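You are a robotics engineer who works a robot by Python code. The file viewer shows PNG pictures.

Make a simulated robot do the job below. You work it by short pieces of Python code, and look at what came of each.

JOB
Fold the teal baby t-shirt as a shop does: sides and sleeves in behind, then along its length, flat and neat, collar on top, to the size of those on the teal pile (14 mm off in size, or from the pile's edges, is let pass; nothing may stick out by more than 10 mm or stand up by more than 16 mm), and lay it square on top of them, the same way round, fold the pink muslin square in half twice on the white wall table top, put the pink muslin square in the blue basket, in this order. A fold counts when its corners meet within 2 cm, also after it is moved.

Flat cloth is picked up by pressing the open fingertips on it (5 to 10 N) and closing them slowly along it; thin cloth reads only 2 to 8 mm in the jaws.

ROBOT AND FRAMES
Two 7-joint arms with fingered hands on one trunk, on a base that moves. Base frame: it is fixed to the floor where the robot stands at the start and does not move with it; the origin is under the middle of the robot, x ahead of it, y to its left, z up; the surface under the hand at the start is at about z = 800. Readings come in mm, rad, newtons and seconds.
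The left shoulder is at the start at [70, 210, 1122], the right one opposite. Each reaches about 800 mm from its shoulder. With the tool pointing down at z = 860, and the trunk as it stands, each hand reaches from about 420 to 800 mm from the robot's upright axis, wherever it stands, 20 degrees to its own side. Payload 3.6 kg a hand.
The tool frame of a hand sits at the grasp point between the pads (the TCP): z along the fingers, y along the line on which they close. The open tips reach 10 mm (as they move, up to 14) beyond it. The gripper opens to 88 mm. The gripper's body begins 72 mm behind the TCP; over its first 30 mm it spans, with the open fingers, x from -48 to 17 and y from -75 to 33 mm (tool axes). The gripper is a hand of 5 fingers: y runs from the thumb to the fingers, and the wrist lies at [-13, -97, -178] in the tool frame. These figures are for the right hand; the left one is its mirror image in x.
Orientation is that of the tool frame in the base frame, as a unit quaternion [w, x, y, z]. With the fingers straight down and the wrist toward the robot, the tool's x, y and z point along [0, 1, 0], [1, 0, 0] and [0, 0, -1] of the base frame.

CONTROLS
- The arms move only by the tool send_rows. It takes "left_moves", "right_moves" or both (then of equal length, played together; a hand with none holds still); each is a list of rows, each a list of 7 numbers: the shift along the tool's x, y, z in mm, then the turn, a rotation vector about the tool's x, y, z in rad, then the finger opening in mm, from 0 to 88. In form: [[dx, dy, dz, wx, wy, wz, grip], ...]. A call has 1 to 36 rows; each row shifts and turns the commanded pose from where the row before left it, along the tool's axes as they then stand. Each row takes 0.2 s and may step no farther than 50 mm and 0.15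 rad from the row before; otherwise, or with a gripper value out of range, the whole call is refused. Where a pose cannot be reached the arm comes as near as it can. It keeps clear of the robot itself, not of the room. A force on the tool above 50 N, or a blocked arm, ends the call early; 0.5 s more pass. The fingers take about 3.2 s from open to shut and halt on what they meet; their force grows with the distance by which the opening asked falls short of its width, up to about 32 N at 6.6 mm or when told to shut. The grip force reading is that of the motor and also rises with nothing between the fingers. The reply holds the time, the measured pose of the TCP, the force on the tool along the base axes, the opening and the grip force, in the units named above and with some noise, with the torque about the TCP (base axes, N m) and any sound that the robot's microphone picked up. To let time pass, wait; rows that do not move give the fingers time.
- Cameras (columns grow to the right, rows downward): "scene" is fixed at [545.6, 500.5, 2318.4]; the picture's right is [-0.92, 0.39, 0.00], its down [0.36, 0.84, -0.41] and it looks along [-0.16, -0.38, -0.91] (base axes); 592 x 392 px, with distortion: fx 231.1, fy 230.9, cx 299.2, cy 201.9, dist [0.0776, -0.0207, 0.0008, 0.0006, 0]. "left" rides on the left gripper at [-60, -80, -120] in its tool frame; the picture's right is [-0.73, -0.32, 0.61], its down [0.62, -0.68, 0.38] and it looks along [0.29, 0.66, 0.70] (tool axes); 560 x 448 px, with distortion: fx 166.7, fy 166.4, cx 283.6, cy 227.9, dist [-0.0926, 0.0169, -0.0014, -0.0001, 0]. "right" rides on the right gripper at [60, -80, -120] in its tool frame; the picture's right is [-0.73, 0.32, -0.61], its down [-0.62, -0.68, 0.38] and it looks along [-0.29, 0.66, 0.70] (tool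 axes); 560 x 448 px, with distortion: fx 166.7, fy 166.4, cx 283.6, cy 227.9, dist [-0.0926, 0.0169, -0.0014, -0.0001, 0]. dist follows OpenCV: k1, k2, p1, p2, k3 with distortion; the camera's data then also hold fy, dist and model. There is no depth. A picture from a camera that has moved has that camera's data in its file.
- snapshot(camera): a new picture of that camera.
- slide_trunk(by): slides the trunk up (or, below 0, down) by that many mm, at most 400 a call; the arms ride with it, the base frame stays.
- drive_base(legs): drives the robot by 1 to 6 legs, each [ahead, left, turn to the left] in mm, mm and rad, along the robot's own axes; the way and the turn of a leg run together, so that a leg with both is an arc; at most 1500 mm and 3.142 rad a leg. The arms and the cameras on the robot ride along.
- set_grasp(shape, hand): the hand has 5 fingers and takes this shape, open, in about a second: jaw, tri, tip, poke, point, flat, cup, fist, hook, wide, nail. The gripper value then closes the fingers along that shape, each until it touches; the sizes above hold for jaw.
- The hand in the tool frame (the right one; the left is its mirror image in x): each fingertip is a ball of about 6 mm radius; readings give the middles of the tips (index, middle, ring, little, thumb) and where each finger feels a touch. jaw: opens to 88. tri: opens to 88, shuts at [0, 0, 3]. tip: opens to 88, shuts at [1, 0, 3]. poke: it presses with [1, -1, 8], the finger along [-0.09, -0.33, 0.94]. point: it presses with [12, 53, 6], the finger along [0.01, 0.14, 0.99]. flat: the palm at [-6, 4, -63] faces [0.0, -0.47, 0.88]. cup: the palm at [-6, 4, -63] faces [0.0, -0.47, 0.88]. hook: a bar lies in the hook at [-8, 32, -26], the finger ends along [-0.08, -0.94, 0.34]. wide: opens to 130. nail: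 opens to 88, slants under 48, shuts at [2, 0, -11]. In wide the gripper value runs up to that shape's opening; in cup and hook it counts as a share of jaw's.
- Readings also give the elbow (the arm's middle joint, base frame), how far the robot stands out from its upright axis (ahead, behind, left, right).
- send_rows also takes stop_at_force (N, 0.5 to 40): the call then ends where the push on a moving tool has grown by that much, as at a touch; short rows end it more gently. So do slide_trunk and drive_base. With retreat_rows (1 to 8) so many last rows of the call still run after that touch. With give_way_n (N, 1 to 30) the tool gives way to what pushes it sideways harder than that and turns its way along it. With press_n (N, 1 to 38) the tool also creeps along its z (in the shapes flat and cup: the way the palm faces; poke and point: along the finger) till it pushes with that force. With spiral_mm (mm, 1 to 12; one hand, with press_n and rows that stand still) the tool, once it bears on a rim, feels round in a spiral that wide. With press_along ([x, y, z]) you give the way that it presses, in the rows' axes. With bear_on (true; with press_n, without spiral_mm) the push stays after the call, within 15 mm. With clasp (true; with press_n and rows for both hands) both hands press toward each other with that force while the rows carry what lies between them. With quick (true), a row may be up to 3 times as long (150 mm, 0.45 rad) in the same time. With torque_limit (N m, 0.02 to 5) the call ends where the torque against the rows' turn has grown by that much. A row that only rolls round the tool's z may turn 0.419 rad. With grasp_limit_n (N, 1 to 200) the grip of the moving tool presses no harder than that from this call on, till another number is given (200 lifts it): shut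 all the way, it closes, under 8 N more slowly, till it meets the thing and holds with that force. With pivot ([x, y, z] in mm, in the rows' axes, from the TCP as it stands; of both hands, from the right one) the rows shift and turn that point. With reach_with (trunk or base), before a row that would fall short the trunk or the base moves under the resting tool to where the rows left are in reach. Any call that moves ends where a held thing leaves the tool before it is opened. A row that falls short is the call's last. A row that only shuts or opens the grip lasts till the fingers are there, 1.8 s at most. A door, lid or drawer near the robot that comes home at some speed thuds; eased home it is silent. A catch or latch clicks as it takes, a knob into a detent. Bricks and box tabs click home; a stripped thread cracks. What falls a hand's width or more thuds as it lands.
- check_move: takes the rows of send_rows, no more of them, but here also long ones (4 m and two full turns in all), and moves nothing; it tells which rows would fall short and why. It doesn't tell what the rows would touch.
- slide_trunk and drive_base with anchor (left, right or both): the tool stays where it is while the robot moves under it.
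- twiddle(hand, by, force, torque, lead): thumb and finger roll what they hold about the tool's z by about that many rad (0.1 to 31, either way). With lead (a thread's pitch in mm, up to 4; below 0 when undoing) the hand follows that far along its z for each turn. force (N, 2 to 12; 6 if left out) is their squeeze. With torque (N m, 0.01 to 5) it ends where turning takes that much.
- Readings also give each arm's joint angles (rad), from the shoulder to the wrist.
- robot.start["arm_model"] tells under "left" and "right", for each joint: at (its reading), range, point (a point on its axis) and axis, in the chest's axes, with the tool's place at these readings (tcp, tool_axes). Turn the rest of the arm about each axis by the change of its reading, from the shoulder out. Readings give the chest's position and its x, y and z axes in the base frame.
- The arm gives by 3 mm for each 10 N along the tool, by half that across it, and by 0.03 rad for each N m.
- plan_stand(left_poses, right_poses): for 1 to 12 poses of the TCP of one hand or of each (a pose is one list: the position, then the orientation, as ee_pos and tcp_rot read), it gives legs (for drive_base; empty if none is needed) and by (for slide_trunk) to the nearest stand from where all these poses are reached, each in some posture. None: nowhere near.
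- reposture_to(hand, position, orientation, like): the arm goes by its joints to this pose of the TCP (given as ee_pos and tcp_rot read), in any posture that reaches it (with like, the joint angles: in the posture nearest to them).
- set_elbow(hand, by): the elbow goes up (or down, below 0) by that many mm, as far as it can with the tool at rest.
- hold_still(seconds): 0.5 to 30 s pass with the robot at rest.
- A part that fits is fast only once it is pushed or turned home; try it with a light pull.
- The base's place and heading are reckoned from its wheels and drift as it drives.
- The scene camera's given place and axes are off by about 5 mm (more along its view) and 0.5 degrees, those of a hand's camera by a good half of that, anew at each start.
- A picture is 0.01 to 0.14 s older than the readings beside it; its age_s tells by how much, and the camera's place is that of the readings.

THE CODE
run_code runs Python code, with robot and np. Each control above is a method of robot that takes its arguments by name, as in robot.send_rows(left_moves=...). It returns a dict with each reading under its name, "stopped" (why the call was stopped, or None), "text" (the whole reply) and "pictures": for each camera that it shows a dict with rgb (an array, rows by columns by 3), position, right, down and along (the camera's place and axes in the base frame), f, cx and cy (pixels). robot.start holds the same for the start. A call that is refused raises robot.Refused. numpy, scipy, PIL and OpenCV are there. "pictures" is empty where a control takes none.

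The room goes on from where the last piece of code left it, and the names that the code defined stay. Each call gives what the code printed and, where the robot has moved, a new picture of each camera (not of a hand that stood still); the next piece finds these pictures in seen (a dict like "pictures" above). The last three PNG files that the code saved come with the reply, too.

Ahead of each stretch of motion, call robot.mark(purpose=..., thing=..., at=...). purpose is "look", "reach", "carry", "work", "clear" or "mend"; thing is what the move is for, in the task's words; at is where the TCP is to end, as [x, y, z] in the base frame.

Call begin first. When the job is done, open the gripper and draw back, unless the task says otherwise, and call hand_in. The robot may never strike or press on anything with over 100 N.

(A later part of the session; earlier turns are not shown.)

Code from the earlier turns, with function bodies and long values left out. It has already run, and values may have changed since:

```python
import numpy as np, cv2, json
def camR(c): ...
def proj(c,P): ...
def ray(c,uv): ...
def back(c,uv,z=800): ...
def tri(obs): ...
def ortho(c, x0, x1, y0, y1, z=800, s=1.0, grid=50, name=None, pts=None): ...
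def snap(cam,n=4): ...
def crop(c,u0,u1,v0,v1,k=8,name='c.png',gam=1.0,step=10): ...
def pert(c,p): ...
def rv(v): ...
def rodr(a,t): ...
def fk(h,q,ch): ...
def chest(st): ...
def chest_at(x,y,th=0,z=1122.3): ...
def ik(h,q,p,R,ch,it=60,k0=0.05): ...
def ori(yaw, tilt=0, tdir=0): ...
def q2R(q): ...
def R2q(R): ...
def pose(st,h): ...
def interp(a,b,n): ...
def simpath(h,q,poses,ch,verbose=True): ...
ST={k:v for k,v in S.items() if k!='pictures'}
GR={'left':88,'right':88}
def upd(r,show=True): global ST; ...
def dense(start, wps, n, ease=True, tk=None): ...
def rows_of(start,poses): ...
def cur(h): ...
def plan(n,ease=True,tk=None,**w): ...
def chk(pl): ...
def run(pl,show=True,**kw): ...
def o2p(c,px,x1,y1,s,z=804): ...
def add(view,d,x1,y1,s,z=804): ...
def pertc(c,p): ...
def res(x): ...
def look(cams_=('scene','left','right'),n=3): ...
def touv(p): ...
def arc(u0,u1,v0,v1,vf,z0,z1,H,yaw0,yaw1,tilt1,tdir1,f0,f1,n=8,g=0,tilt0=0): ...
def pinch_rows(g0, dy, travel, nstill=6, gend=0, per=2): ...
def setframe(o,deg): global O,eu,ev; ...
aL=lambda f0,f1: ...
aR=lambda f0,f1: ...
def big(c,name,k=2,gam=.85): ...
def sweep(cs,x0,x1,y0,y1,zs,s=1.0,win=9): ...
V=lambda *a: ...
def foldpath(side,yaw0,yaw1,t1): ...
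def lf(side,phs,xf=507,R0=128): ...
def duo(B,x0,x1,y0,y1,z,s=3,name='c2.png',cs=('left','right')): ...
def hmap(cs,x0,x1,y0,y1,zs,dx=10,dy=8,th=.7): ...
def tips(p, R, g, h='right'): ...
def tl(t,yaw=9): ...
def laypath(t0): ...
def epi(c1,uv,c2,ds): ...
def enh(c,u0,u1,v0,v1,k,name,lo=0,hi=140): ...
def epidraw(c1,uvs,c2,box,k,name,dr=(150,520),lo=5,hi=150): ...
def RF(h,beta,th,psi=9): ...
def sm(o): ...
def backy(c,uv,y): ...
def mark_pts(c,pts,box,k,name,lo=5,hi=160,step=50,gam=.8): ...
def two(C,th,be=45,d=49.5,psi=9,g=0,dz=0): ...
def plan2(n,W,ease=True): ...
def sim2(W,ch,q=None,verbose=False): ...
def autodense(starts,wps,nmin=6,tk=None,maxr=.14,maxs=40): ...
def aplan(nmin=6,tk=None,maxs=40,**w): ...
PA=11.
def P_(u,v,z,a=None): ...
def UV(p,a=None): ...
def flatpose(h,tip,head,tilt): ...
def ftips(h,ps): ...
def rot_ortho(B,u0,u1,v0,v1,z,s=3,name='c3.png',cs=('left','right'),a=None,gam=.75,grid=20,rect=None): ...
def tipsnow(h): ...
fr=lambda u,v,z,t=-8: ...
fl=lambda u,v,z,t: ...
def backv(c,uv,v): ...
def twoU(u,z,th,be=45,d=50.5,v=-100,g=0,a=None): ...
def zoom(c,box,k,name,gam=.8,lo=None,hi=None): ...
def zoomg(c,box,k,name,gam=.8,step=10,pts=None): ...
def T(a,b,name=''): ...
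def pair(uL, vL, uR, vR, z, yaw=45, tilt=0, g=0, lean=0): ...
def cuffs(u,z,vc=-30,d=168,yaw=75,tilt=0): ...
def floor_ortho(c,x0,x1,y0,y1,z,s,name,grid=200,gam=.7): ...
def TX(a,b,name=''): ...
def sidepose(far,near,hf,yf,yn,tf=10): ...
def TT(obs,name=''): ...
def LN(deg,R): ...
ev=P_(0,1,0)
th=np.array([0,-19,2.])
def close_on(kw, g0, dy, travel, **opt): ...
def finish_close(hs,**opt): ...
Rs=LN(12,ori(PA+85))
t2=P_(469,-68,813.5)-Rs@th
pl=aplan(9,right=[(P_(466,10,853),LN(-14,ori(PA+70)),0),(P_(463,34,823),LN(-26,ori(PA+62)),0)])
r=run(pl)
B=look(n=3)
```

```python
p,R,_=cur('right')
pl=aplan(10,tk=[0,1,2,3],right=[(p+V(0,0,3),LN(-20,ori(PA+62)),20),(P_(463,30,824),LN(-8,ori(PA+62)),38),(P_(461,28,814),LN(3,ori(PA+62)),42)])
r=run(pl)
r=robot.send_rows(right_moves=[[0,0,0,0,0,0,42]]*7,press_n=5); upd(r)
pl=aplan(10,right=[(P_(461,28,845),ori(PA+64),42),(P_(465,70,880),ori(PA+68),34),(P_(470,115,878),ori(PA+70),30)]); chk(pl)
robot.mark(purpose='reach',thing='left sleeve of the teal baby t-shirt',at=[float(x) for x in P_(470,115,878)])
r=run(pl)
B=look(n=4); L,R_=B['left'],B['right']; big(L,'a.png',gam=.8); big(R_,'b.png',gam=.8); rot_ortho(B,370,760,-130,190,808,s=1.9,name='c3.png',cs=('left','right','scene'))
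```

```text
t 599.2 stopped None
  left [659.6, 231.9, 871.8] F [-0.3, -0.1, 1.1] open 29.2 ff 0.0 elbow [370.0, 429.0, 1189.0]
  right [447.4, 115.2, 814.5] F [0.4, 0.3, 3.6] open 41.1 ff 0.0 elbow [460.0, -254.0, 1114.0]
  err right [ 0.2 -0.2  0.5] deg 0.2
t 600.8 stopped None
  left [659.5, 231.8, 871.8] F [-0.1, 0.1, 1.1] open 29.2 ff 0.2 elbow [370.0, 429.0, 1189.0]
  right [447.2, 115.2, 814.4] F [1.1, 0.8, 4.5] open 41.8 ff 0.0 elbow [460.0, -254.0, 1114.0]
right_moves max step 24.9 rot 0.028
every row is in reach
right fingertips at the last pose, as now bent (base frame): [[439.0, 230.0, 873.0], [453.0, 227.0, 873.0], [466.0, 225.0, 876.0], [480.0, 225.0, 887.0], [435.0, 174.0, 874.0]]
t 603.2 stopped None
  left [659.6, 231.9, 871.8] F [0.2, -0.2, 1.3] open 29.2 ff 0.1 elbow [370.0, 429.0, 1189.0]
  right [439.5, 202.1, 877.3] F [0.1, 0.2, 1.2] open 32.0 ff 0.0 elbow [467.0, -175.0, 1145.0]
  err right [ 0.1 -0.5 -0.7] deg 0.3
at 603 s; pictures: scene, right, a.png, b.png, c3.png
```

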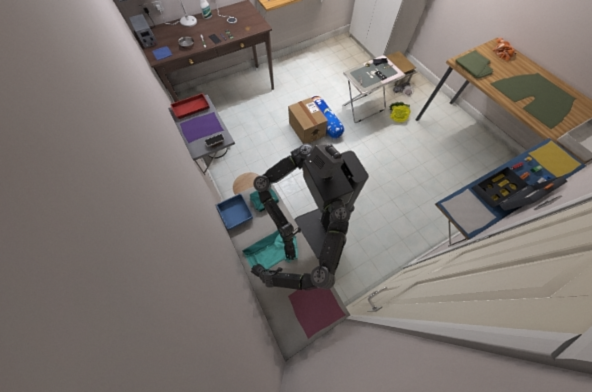

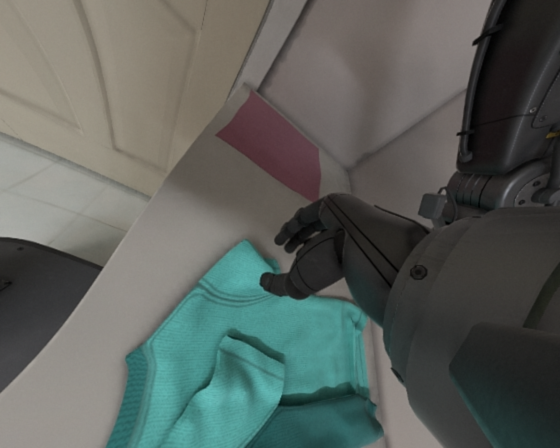

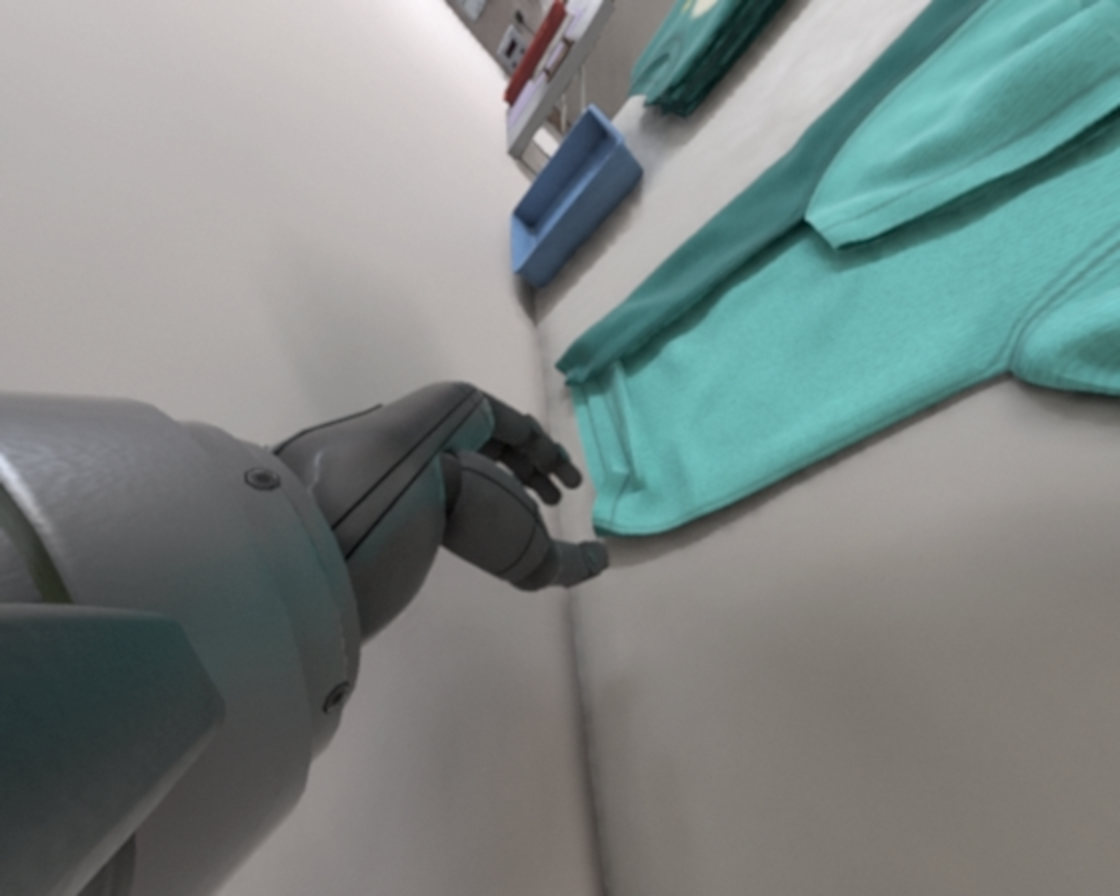

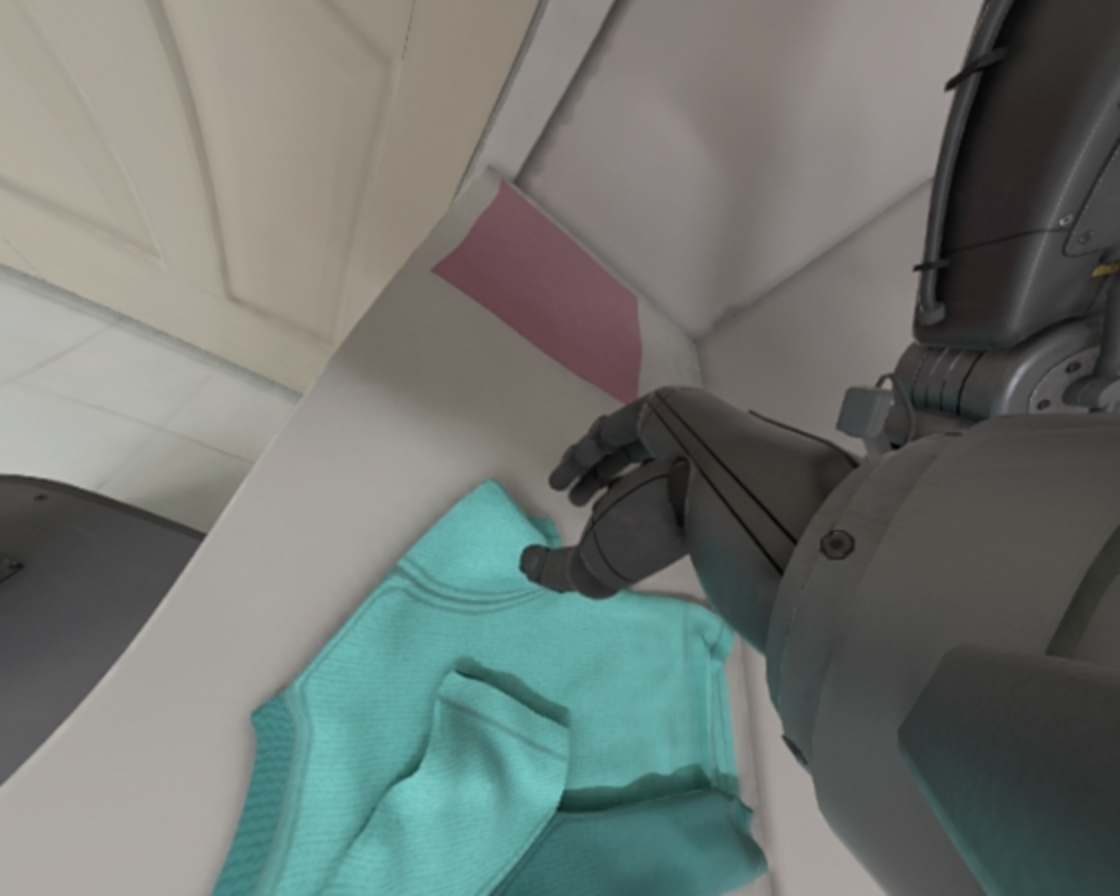

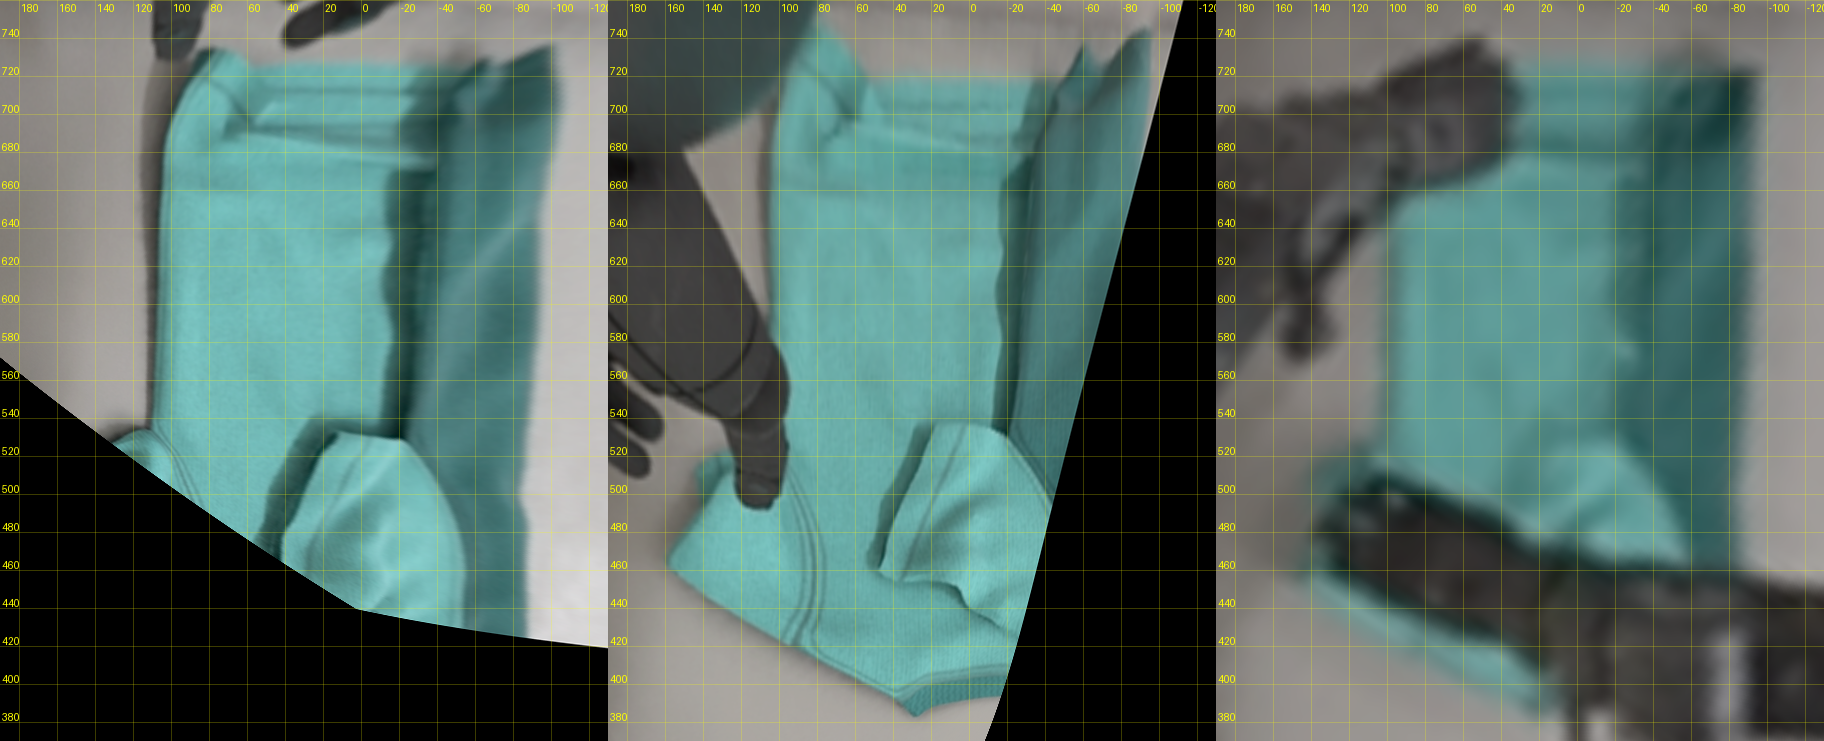

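```python
pl=aplan(8,right=[(P_(468,146,848),ori(PA+68),24),(P_(468,148.5,816),ori(PA+68),24)],left=[(P_(696,101,845),ori(PA-78,10,PA),28),(P_(697,100,816),ori(PA-78,10,PA),28)]); chk(pl)
robot.mark(purpose='reach',thing='left side and sleeve of the teal baby t-shirt',at=[float(x) for x in P_(697,100,812)])
r=run(pl)
rl=pinch_rows(28,1,14,nstill=6); rr=pinch_rows(24,-1,12,nstill=6); rr=[rr[0]]*(len(rl)-len(rr))+rr
r=robot.send_rows(left_moves=rl,right_moves=rr,press_n=5,grasp_limit_n=10); upd(r); finish_close(['left','right'],press_n=5)
print(UV(cur('left')[0]),UV(cur('right')[0]))
B=look(n=3); big(B['left'],'a.png',gam=.8); big(B['right'],'b.png',gam=.8)
```

```text
right_moves max step 14.6 rot 0.012
left_moves max step 11.8 rot 0.003
every row is in reach
left fingertips at the last pose, as now bent (base frame): [[669.0, 210.0, 813.0], [683.0, 216.0, 816.0], [694.0, 220.0, 820.0], [705.0, 224.0, 833.0], [657.0, 250.0, 813.0]]
right fingertips at the last pose, as now bent (base frame): [[430.0, 256.0, 812.0], [444.0, 254.0, 812.0], [458.0, 251.0, 816.0], [471.0, 251.0, 826.0], [427.0, 213.0, 813.0]]
t 605.3 stopped None
  left [664.7, 231.3, 815.9] F [0.2, -0.3, 1.7] open 27.9 ff 0.1 elbow [380.0, 412.0, 1151.0]
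  right [431.1, 235.3, 815.6] F [0.2, 0.4, 1.7] open 24.1 ff 0.1 elbow [411.0, -153.0, 1035.0]
  err right [ 0.   0.2 -0.4] deg 0.3
  err left [-0.4  0.1 -0.1] deg 0.4
t 610.0 stopped None
  left [671.3, 218.8, 811.2] F [-0.1, 0.8, 5.5] open 6.8 ff 10.1 elbow [387.0, 403.0, 1146.0]
  right [428.2, 223.7, 810.7] F [0.2, 1.2, 4.6] open 10.5 ff 9.6 elbow [411.0, -165.0, 1030.0]
[700.7  86.7 811.2] [463.  137.9 810.7]
at 610 s; pictures: scene, right, left, a.png, b.png
```

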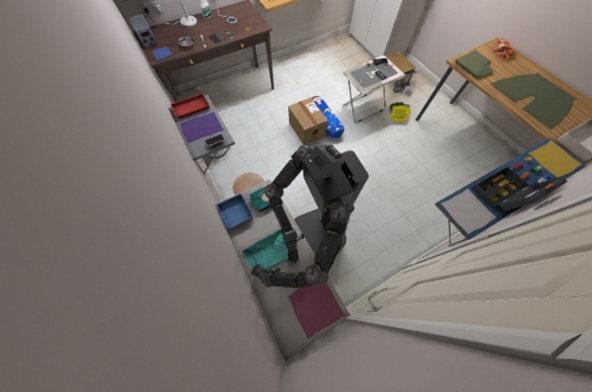

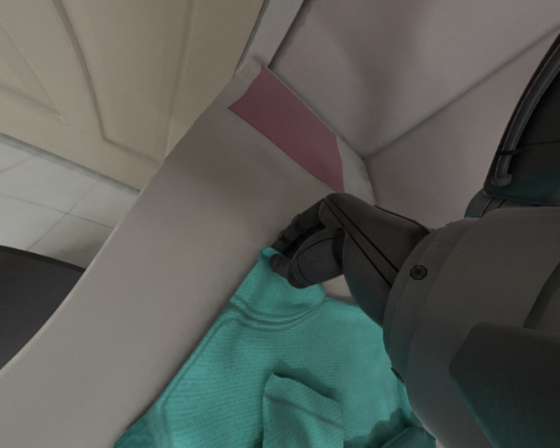

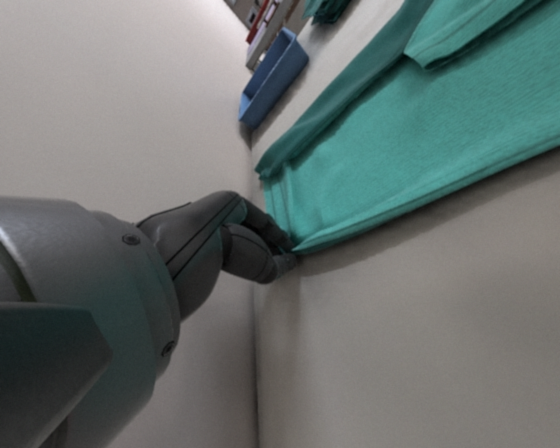

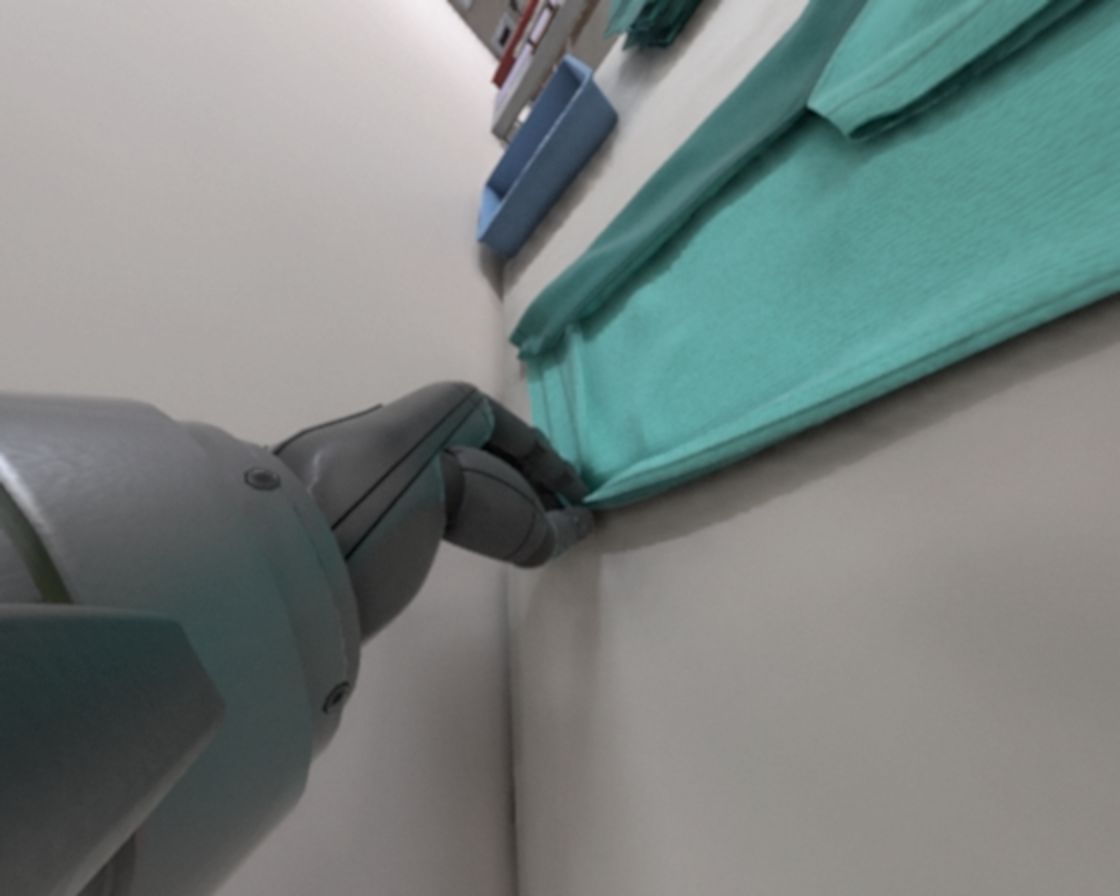

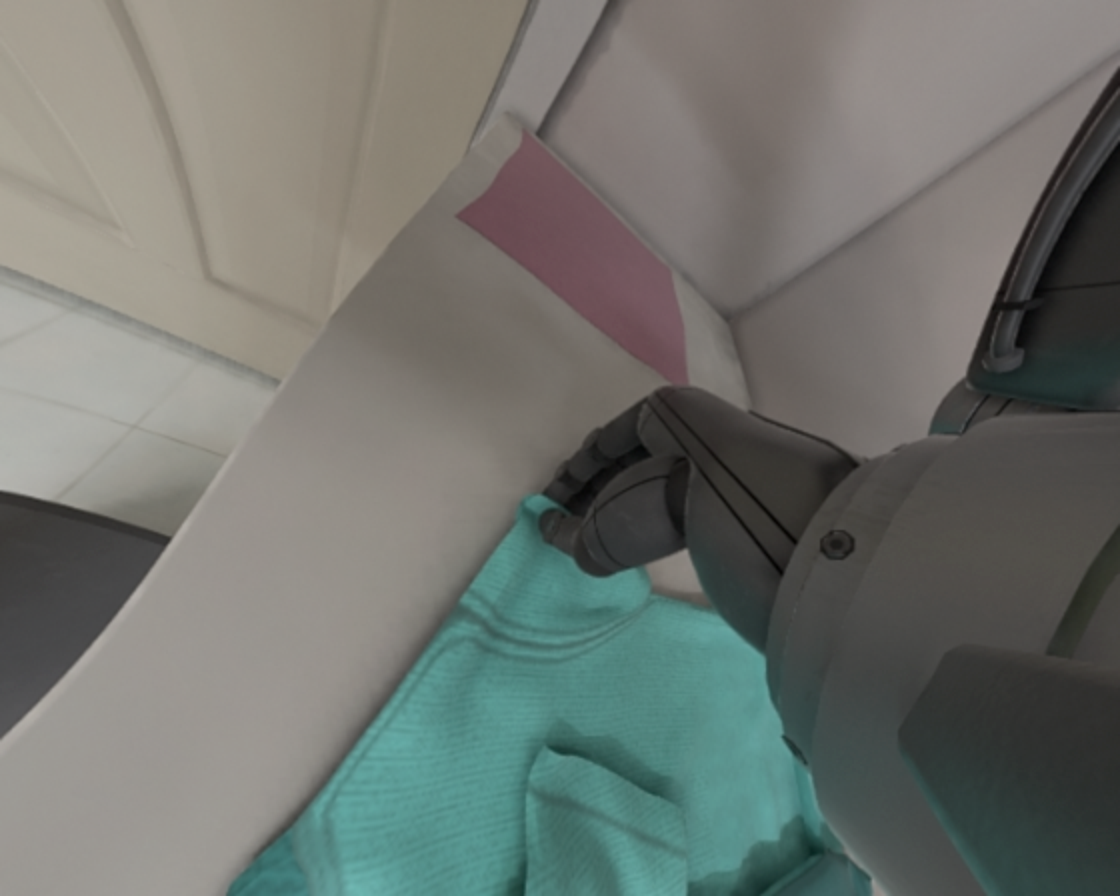

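```python
WR=[(P_(463,126,842),LN(3,ori(PA+71)),0),(P_(462,58,880),LN(17,ori(PA+84)),0),(P_(462,4,858),LN(32,ori(PA+97)),0),(P_(462,-17,831),LN(40,ori(PA+102)),0)]
WL=[(P_(700.7,80,827),LN(2,ori(PA-78,10,PA)),0),(P_(700.7,48,845),LN(10,ori(PA-78,10,PA)),0),(P_(700.7,18,836),LN(18,ori(PA-78,10,PA)),0),(P_(700.7,7,823),LN(22,ori(PA-78,10,PA)),0)]
pl=aplan(20,tk=[0,.6,1.7,2.7,3.3],left=WL,right=WR); chk(pl)
print(tips(*WR[-1]))
o=simpath('right',np.array(ST['right_joint angles']),[w[:2] for w in WR],chest(ST)); print(np.round([UV(p) for p in o[-1][3]]))
```

```text
left_moves max step 10.3 rot 0.039
right_moves max step 22.3 rot 0.097
every row is in reach
left fingertips at the last pose, as now bent (base frame): [[686.0, 133.0, 815.0], [698.0, 137.0, 819.0], [710.0, 144.0, 826.0], [720.0, 142.0, 837.0], [685.0, 144.0, 822.0]]
right fingertips at the last pose, as now bent (base frame): [[450.0, 78.0, 833.0], [462.0, 83.0, 835.0], [477.0, 83.0, 836.0], [489.0, 82.0, 847.0], [457.0, 68.0, 828.0]]
[[450.1  76.3 831.5]
 [462.3  80.7 833.3]
 [475.2  84.5 837.9]
 [488.4  82.6 848.9]
 [459.   67.6 825.4]]
right [430. 212. 842.] err 0.0 q [0.96, -0.03, -1.62, 1.57, 0.82, -0.86, 0.25] marg 0.37 elbow [ 422. -186. 1038.]
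right [442. 145. 880.] err 0.0 q [1.0, 0.29, -1.56, 1.77, 1.27, -0.61, -0.3] marg 0.70 elbow [ 425. -285. 1050.]
right [453.  92. 858.] err 0.0 q [0.72, 0.43, -1.3, 1.65, 1.91, -0.75, -1.34] marg 0.67 elbow [ 369. -327. 1001.]
right [457.  71. 831.] err 0.0 q [0.55, 0.4, -1.1, 1.47, 2.05, -0.97, -1.71] marg 0.45 elbow [ 335. -319.  970.]
[[ 138. -186. 1214.]
 [ 125. -253. 1214.]
 [ 162. -296. 1141.]
 [ 268. -377.  970.]
 [ 347. -331.  935.]
 [ 494. -202.  908.]
 [ 488. -149.  895.]]
at 610 s; pictures: scene
```

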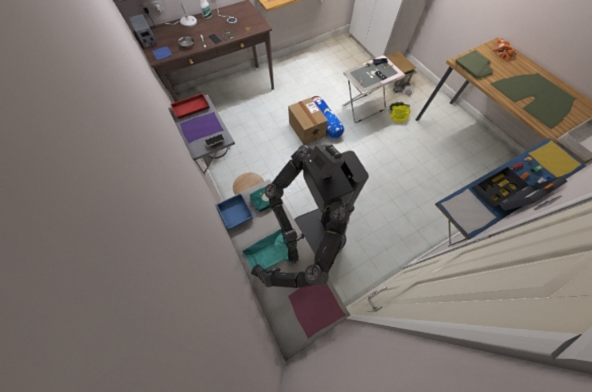

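```python
WR[-2]=(WR[-2][0],LN(28,ori(PA+95)),0); WR[-1]=(WR[-1][0],LN(35,ori(PA+100)),0)
pl=aplan(20,tk=[0,.6,1.7,2.7,3.3],left=WL,right=WR)
robot.mark(purpose='work',thing='left side and sleeve of the teal baby t-shirt',at=[float(x) for x in WL[-1][0]])
r=run(pl)
B=look(n=5); big(B['left'],'a.png',gam=.8); big(B['right'],'b.png',gam=.8); rot_ortho(B,360,760,-140,140,806,s=2,name='c3.png',cs=('left','right','scene'))
```

```text
t 614.5 stopped None
  left [687.0, 140.1, 821.3] F [-0.1, 0.3, 2.7] open 3.4 ff 9.7 elbow [455.0, 309.0, 1187.0]
  right [456.8, 70.3, 829.2] F [0.8, 0.5, 0.9] open 3.4 ff 9.8 elbow [355.0, -334.0, 993.0]
  err left [ 0.5 -0.5 -1.7] deg 0.2
  err right [ 0.  -1.2 -1.8] deg 0.1
at 615 s; pictures: scene, right, left, a.png, b.png, c3.png
```

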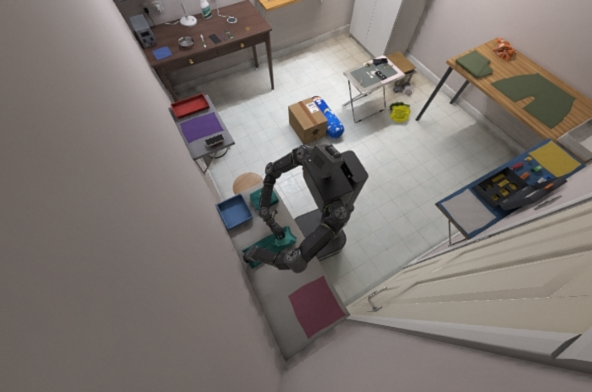

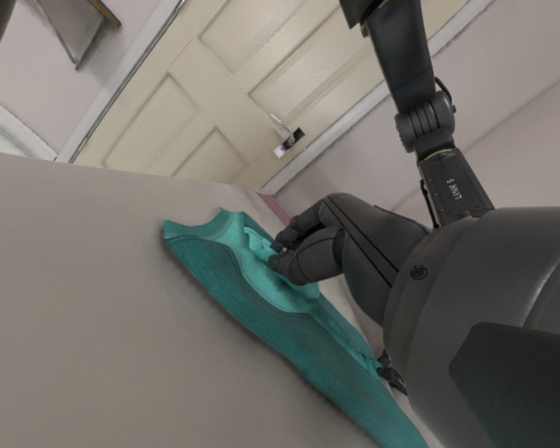

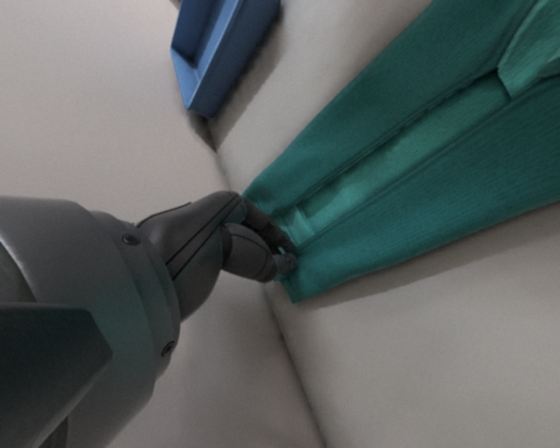

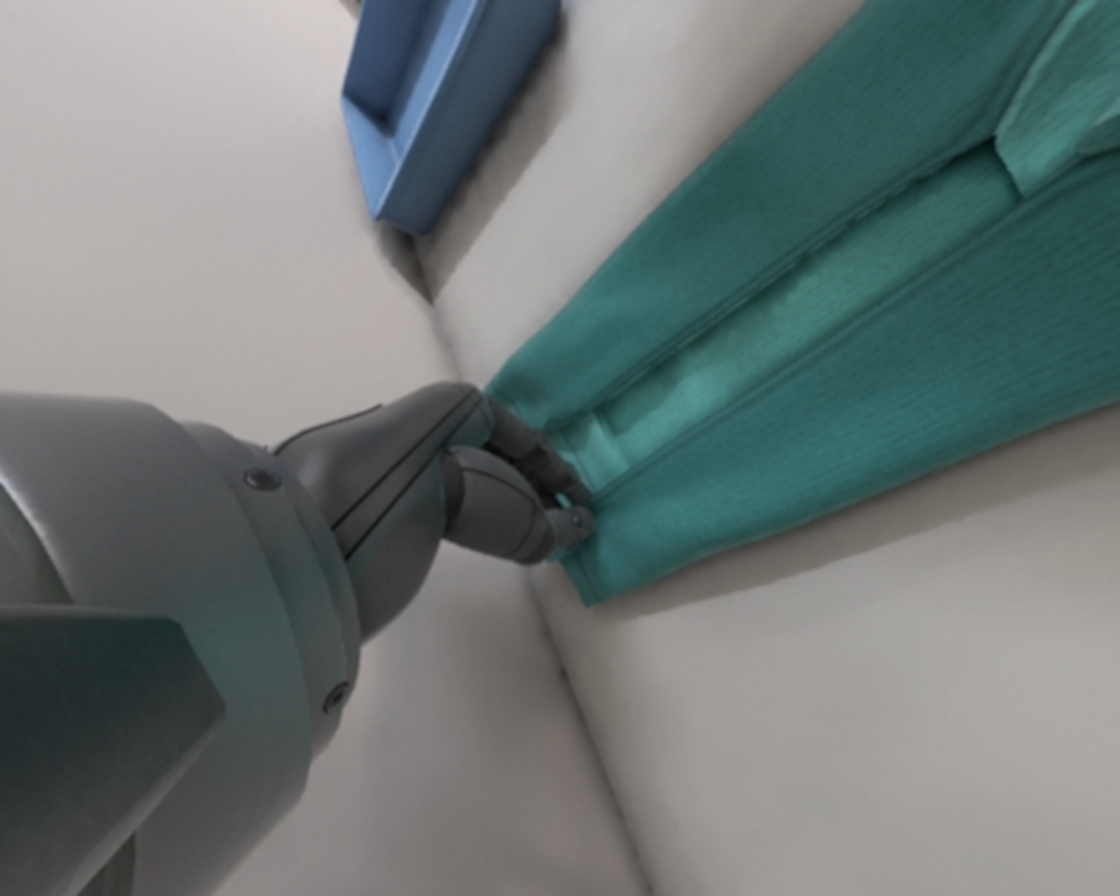

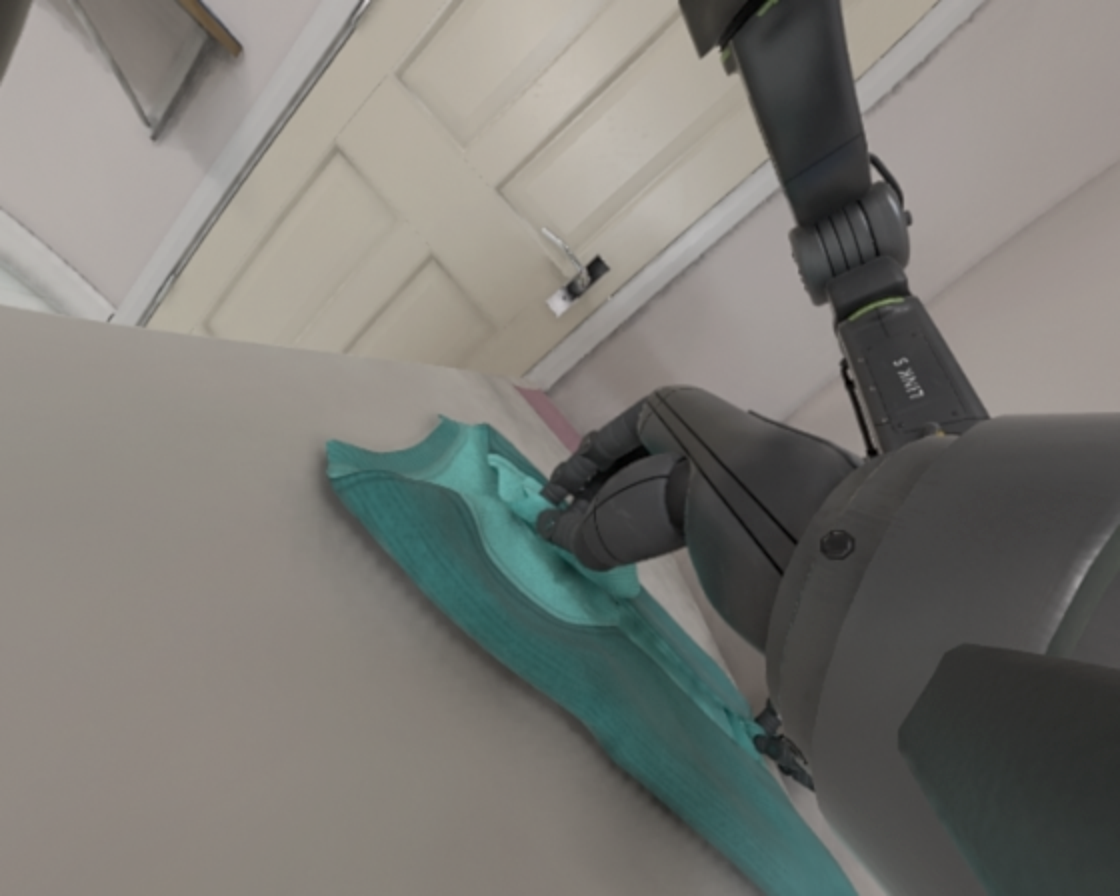

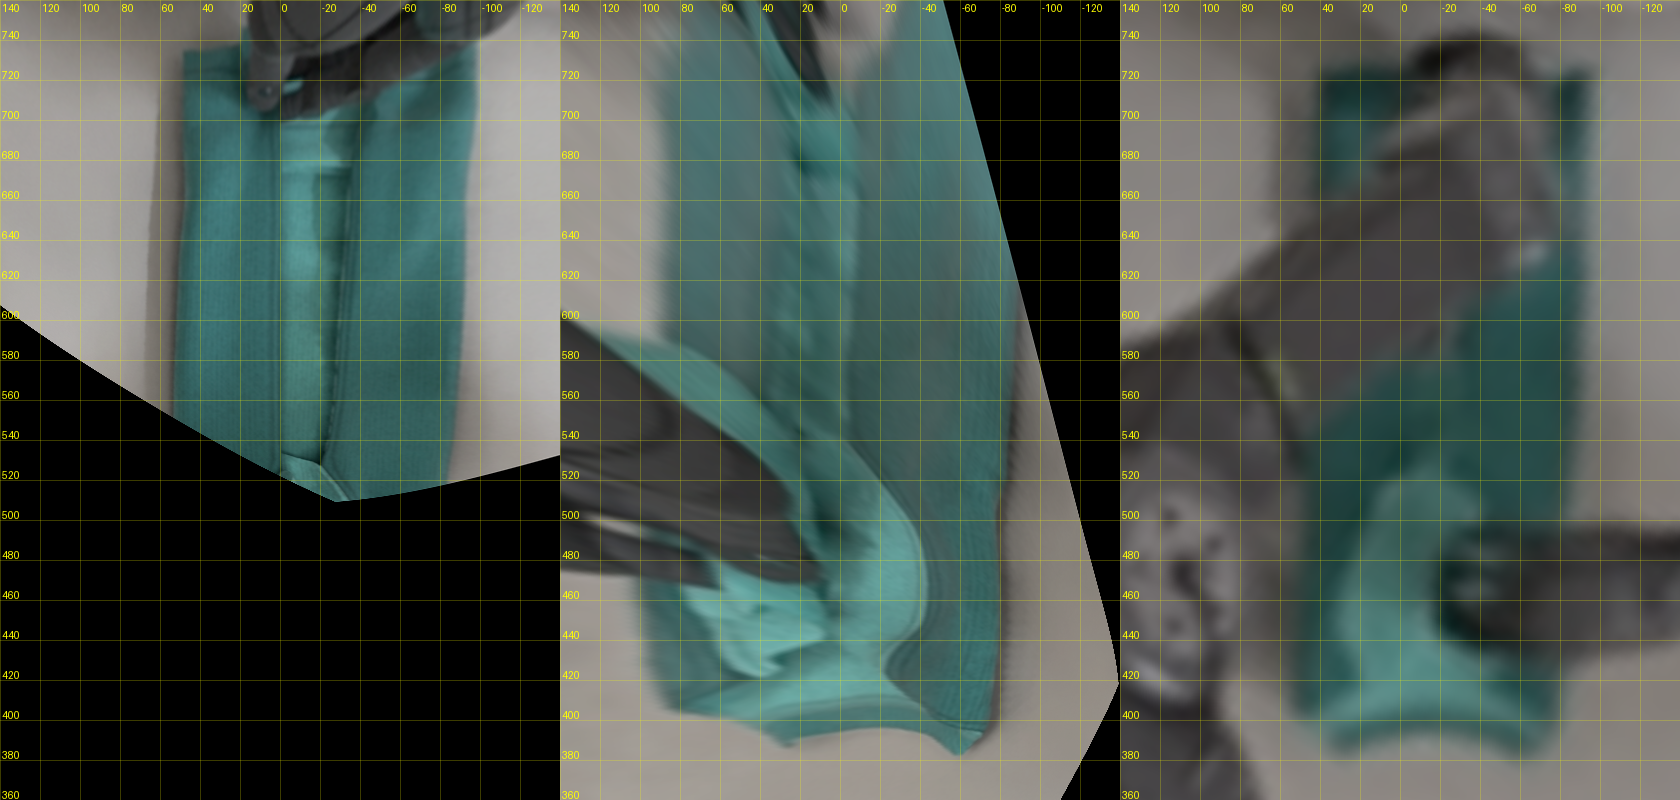

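```python
pL,RL,_=cur('left'); pR,RR,_=cur('right')
WR=[(pR+V(0,0,2),RR,18),(pR-22*ev+V(0,0,16),RR,24),(P_(475,-75,880),LN(15,ori(PA+80)),28),(P_(490,-85,890),ori(PA+55),28)]
WL=[(pL+V(0,0,4),RL,18),(pL-8*ev+V(0,0,24),RL,24),(P_(670,20,880),LN(10,ori(PA-68,8,PA)),28),(P_(600,60,895),ori(PA-55,5,PA),28)]
pl=aplan(18,tk=[0,1.2,2.1,3.3,4.5],left=WL,right=WR); chk(pl)
robot.mark(purpose='clear',thing='left side and sleeve of the teal baby t-shirt',at=[float(x) for x in WR[-1][0]])
r=run(pl)
B=look(n=5); L,R_=B['left'],B['right']; big(L,'a.png',gam=.8); big(R_,'b.png',gam=.8); rot_ortho(B,360,760,-140,140,810,s=2,name='c3.png',cs=('left','right','scene'))
```

```text
left_moves max step 16.5 rot 0.083
right_moves max step 16.9 rot 0.138
every row is in reach
left fingertips at the last pose, as now bent (base frame): [[580.0, 164.0, 892.0], [589.0, 176.0, 895.0], [595.0, 189.0, 897.0], [604.0, 196.0, 908.0], [575.0, 176.0, 894.0]]
right fingertips at the last pose, as now bent (base frame): [[495.0, 20.0, 886.0], [509.0, 12.0, 888.0], [519.0, 4.0, 890.0], [532.0, -1.0, 900.0], [495.0, 8.0, 889.0]]
t 620.1 stopped None
  left [577.1, 173.1, 895.8] F [0.6, -0.2, 0.7] open 27.9 ff 0.0 elbow [261.0, 404.0, 1006.0]
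  right [497.6, 10.2, 890.6] F [-0.3, -0.1, 0.1] open 25.2 ff 0.1 elbow [409.0, -371.0, 1085.0]
  err left [-0.4 -0.3  0.8] deg 0.3
  err right [0.4 0.1 0.6] deg 0.4
at 620 s; pictures: scene, right, left, a.png, b.png, c3.png
```

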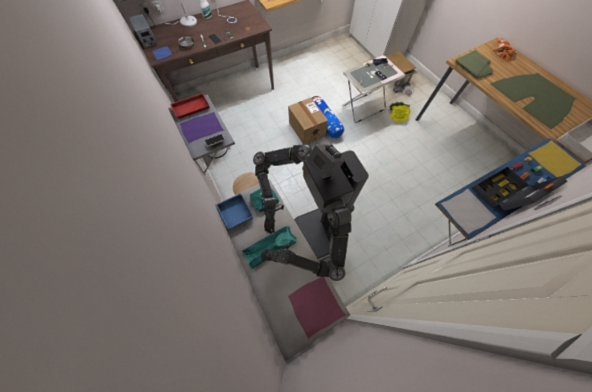

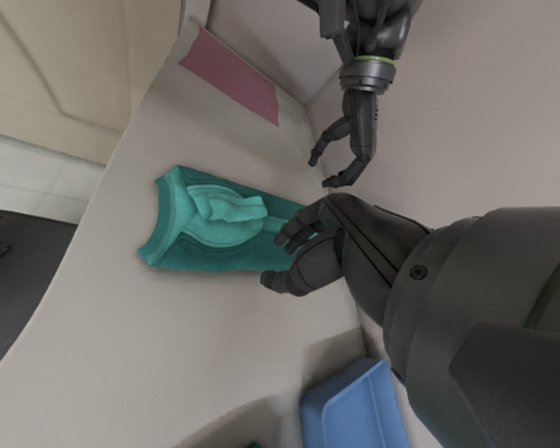

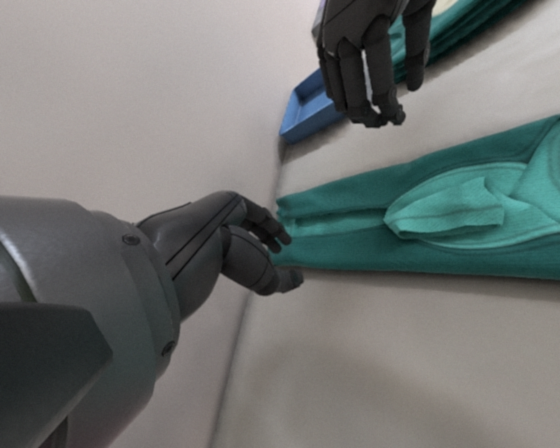

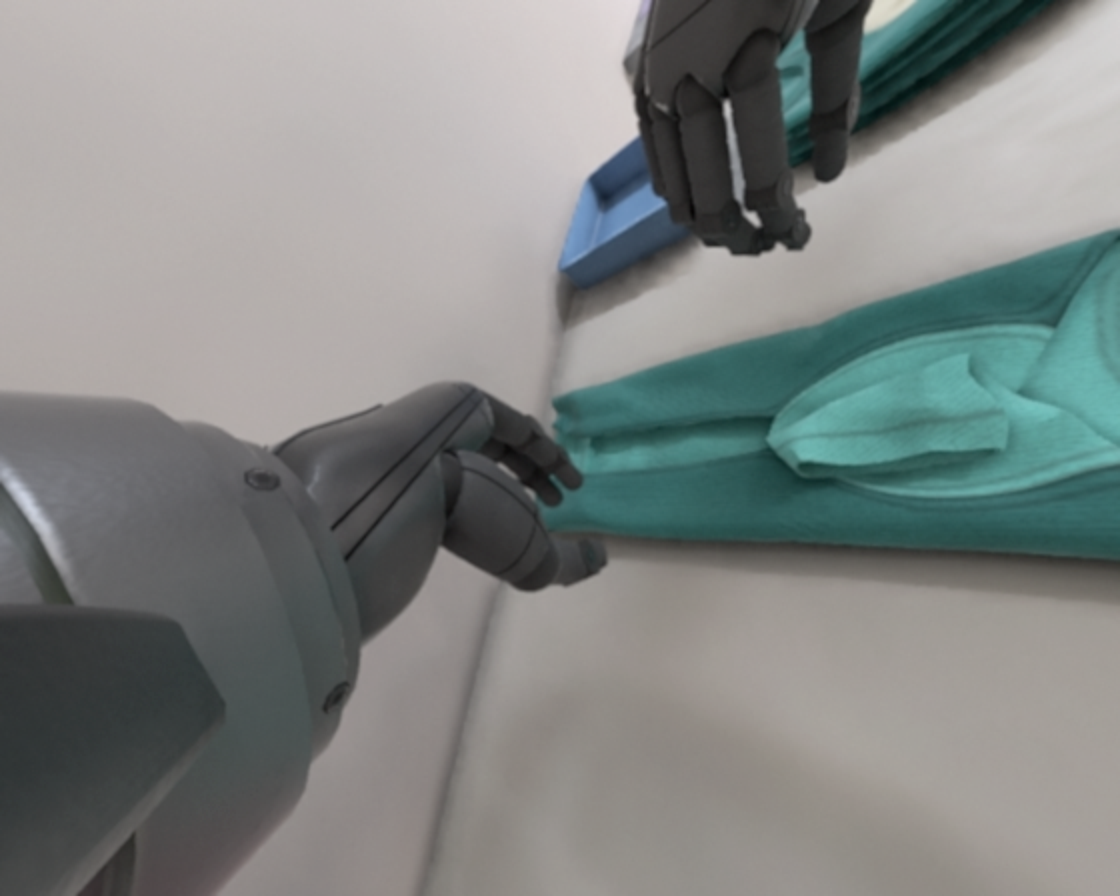

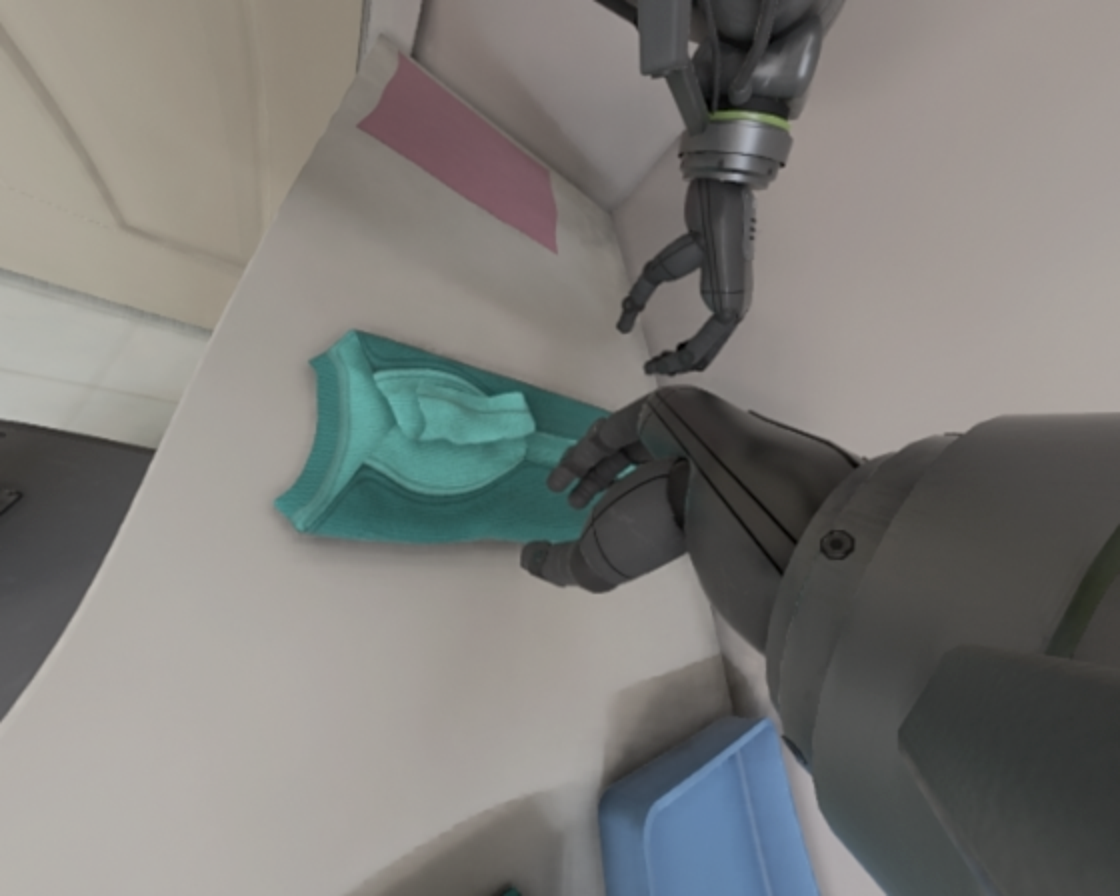

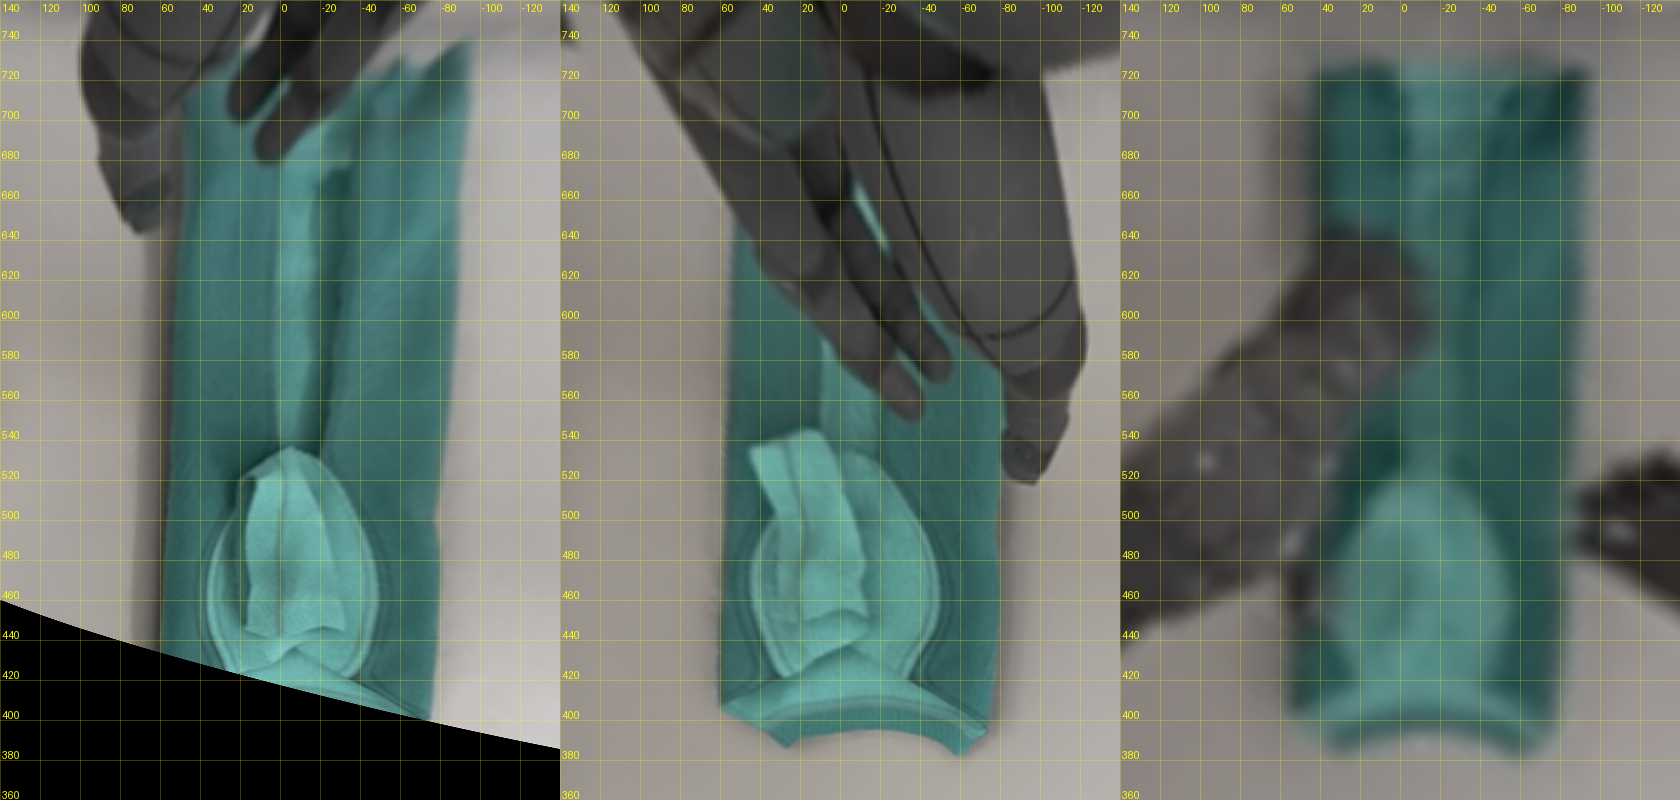

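```python
zoomg(L,(375,150,560,265),6,'a.png'); zoomg(R_,(175,170,285,255),10,'b.png',gam=.8)
TT([(L,(502.5,224.5)),(R_,(209.5,197))],'cuff top corner')
TT([(L,(502,208)),(R_,(211,205))],'stitch top')
TT([(L,(484,176.5)),(R_,(209,219.5))],'loop top')
TT([(L,(401,237)),(R_,(260,196))],'cuff low corner')
TT([(L,(385,220)),(R_,(267,213))],'loop low')
```

```text
cuff top corner [448.  18. 814.] [[-4.4, -0.7], [-1.5, -1.0]]
stitch top [448.   5. 818.] [[-7.5, -0.9], [-2.7, -1.8]]
loop top [448. -22. 825.] [[1.2, 0.0], [0.5, 0.3]]
cuff low corner [518.  27. 832.] [[-1.2, -0.4], [-0.7, -0.3]]
loop low [532.   4. 826.] [[-0.8, -0.3], [-0.5, -0.2]]
at 620 s; pictures: a.png, b.png
```

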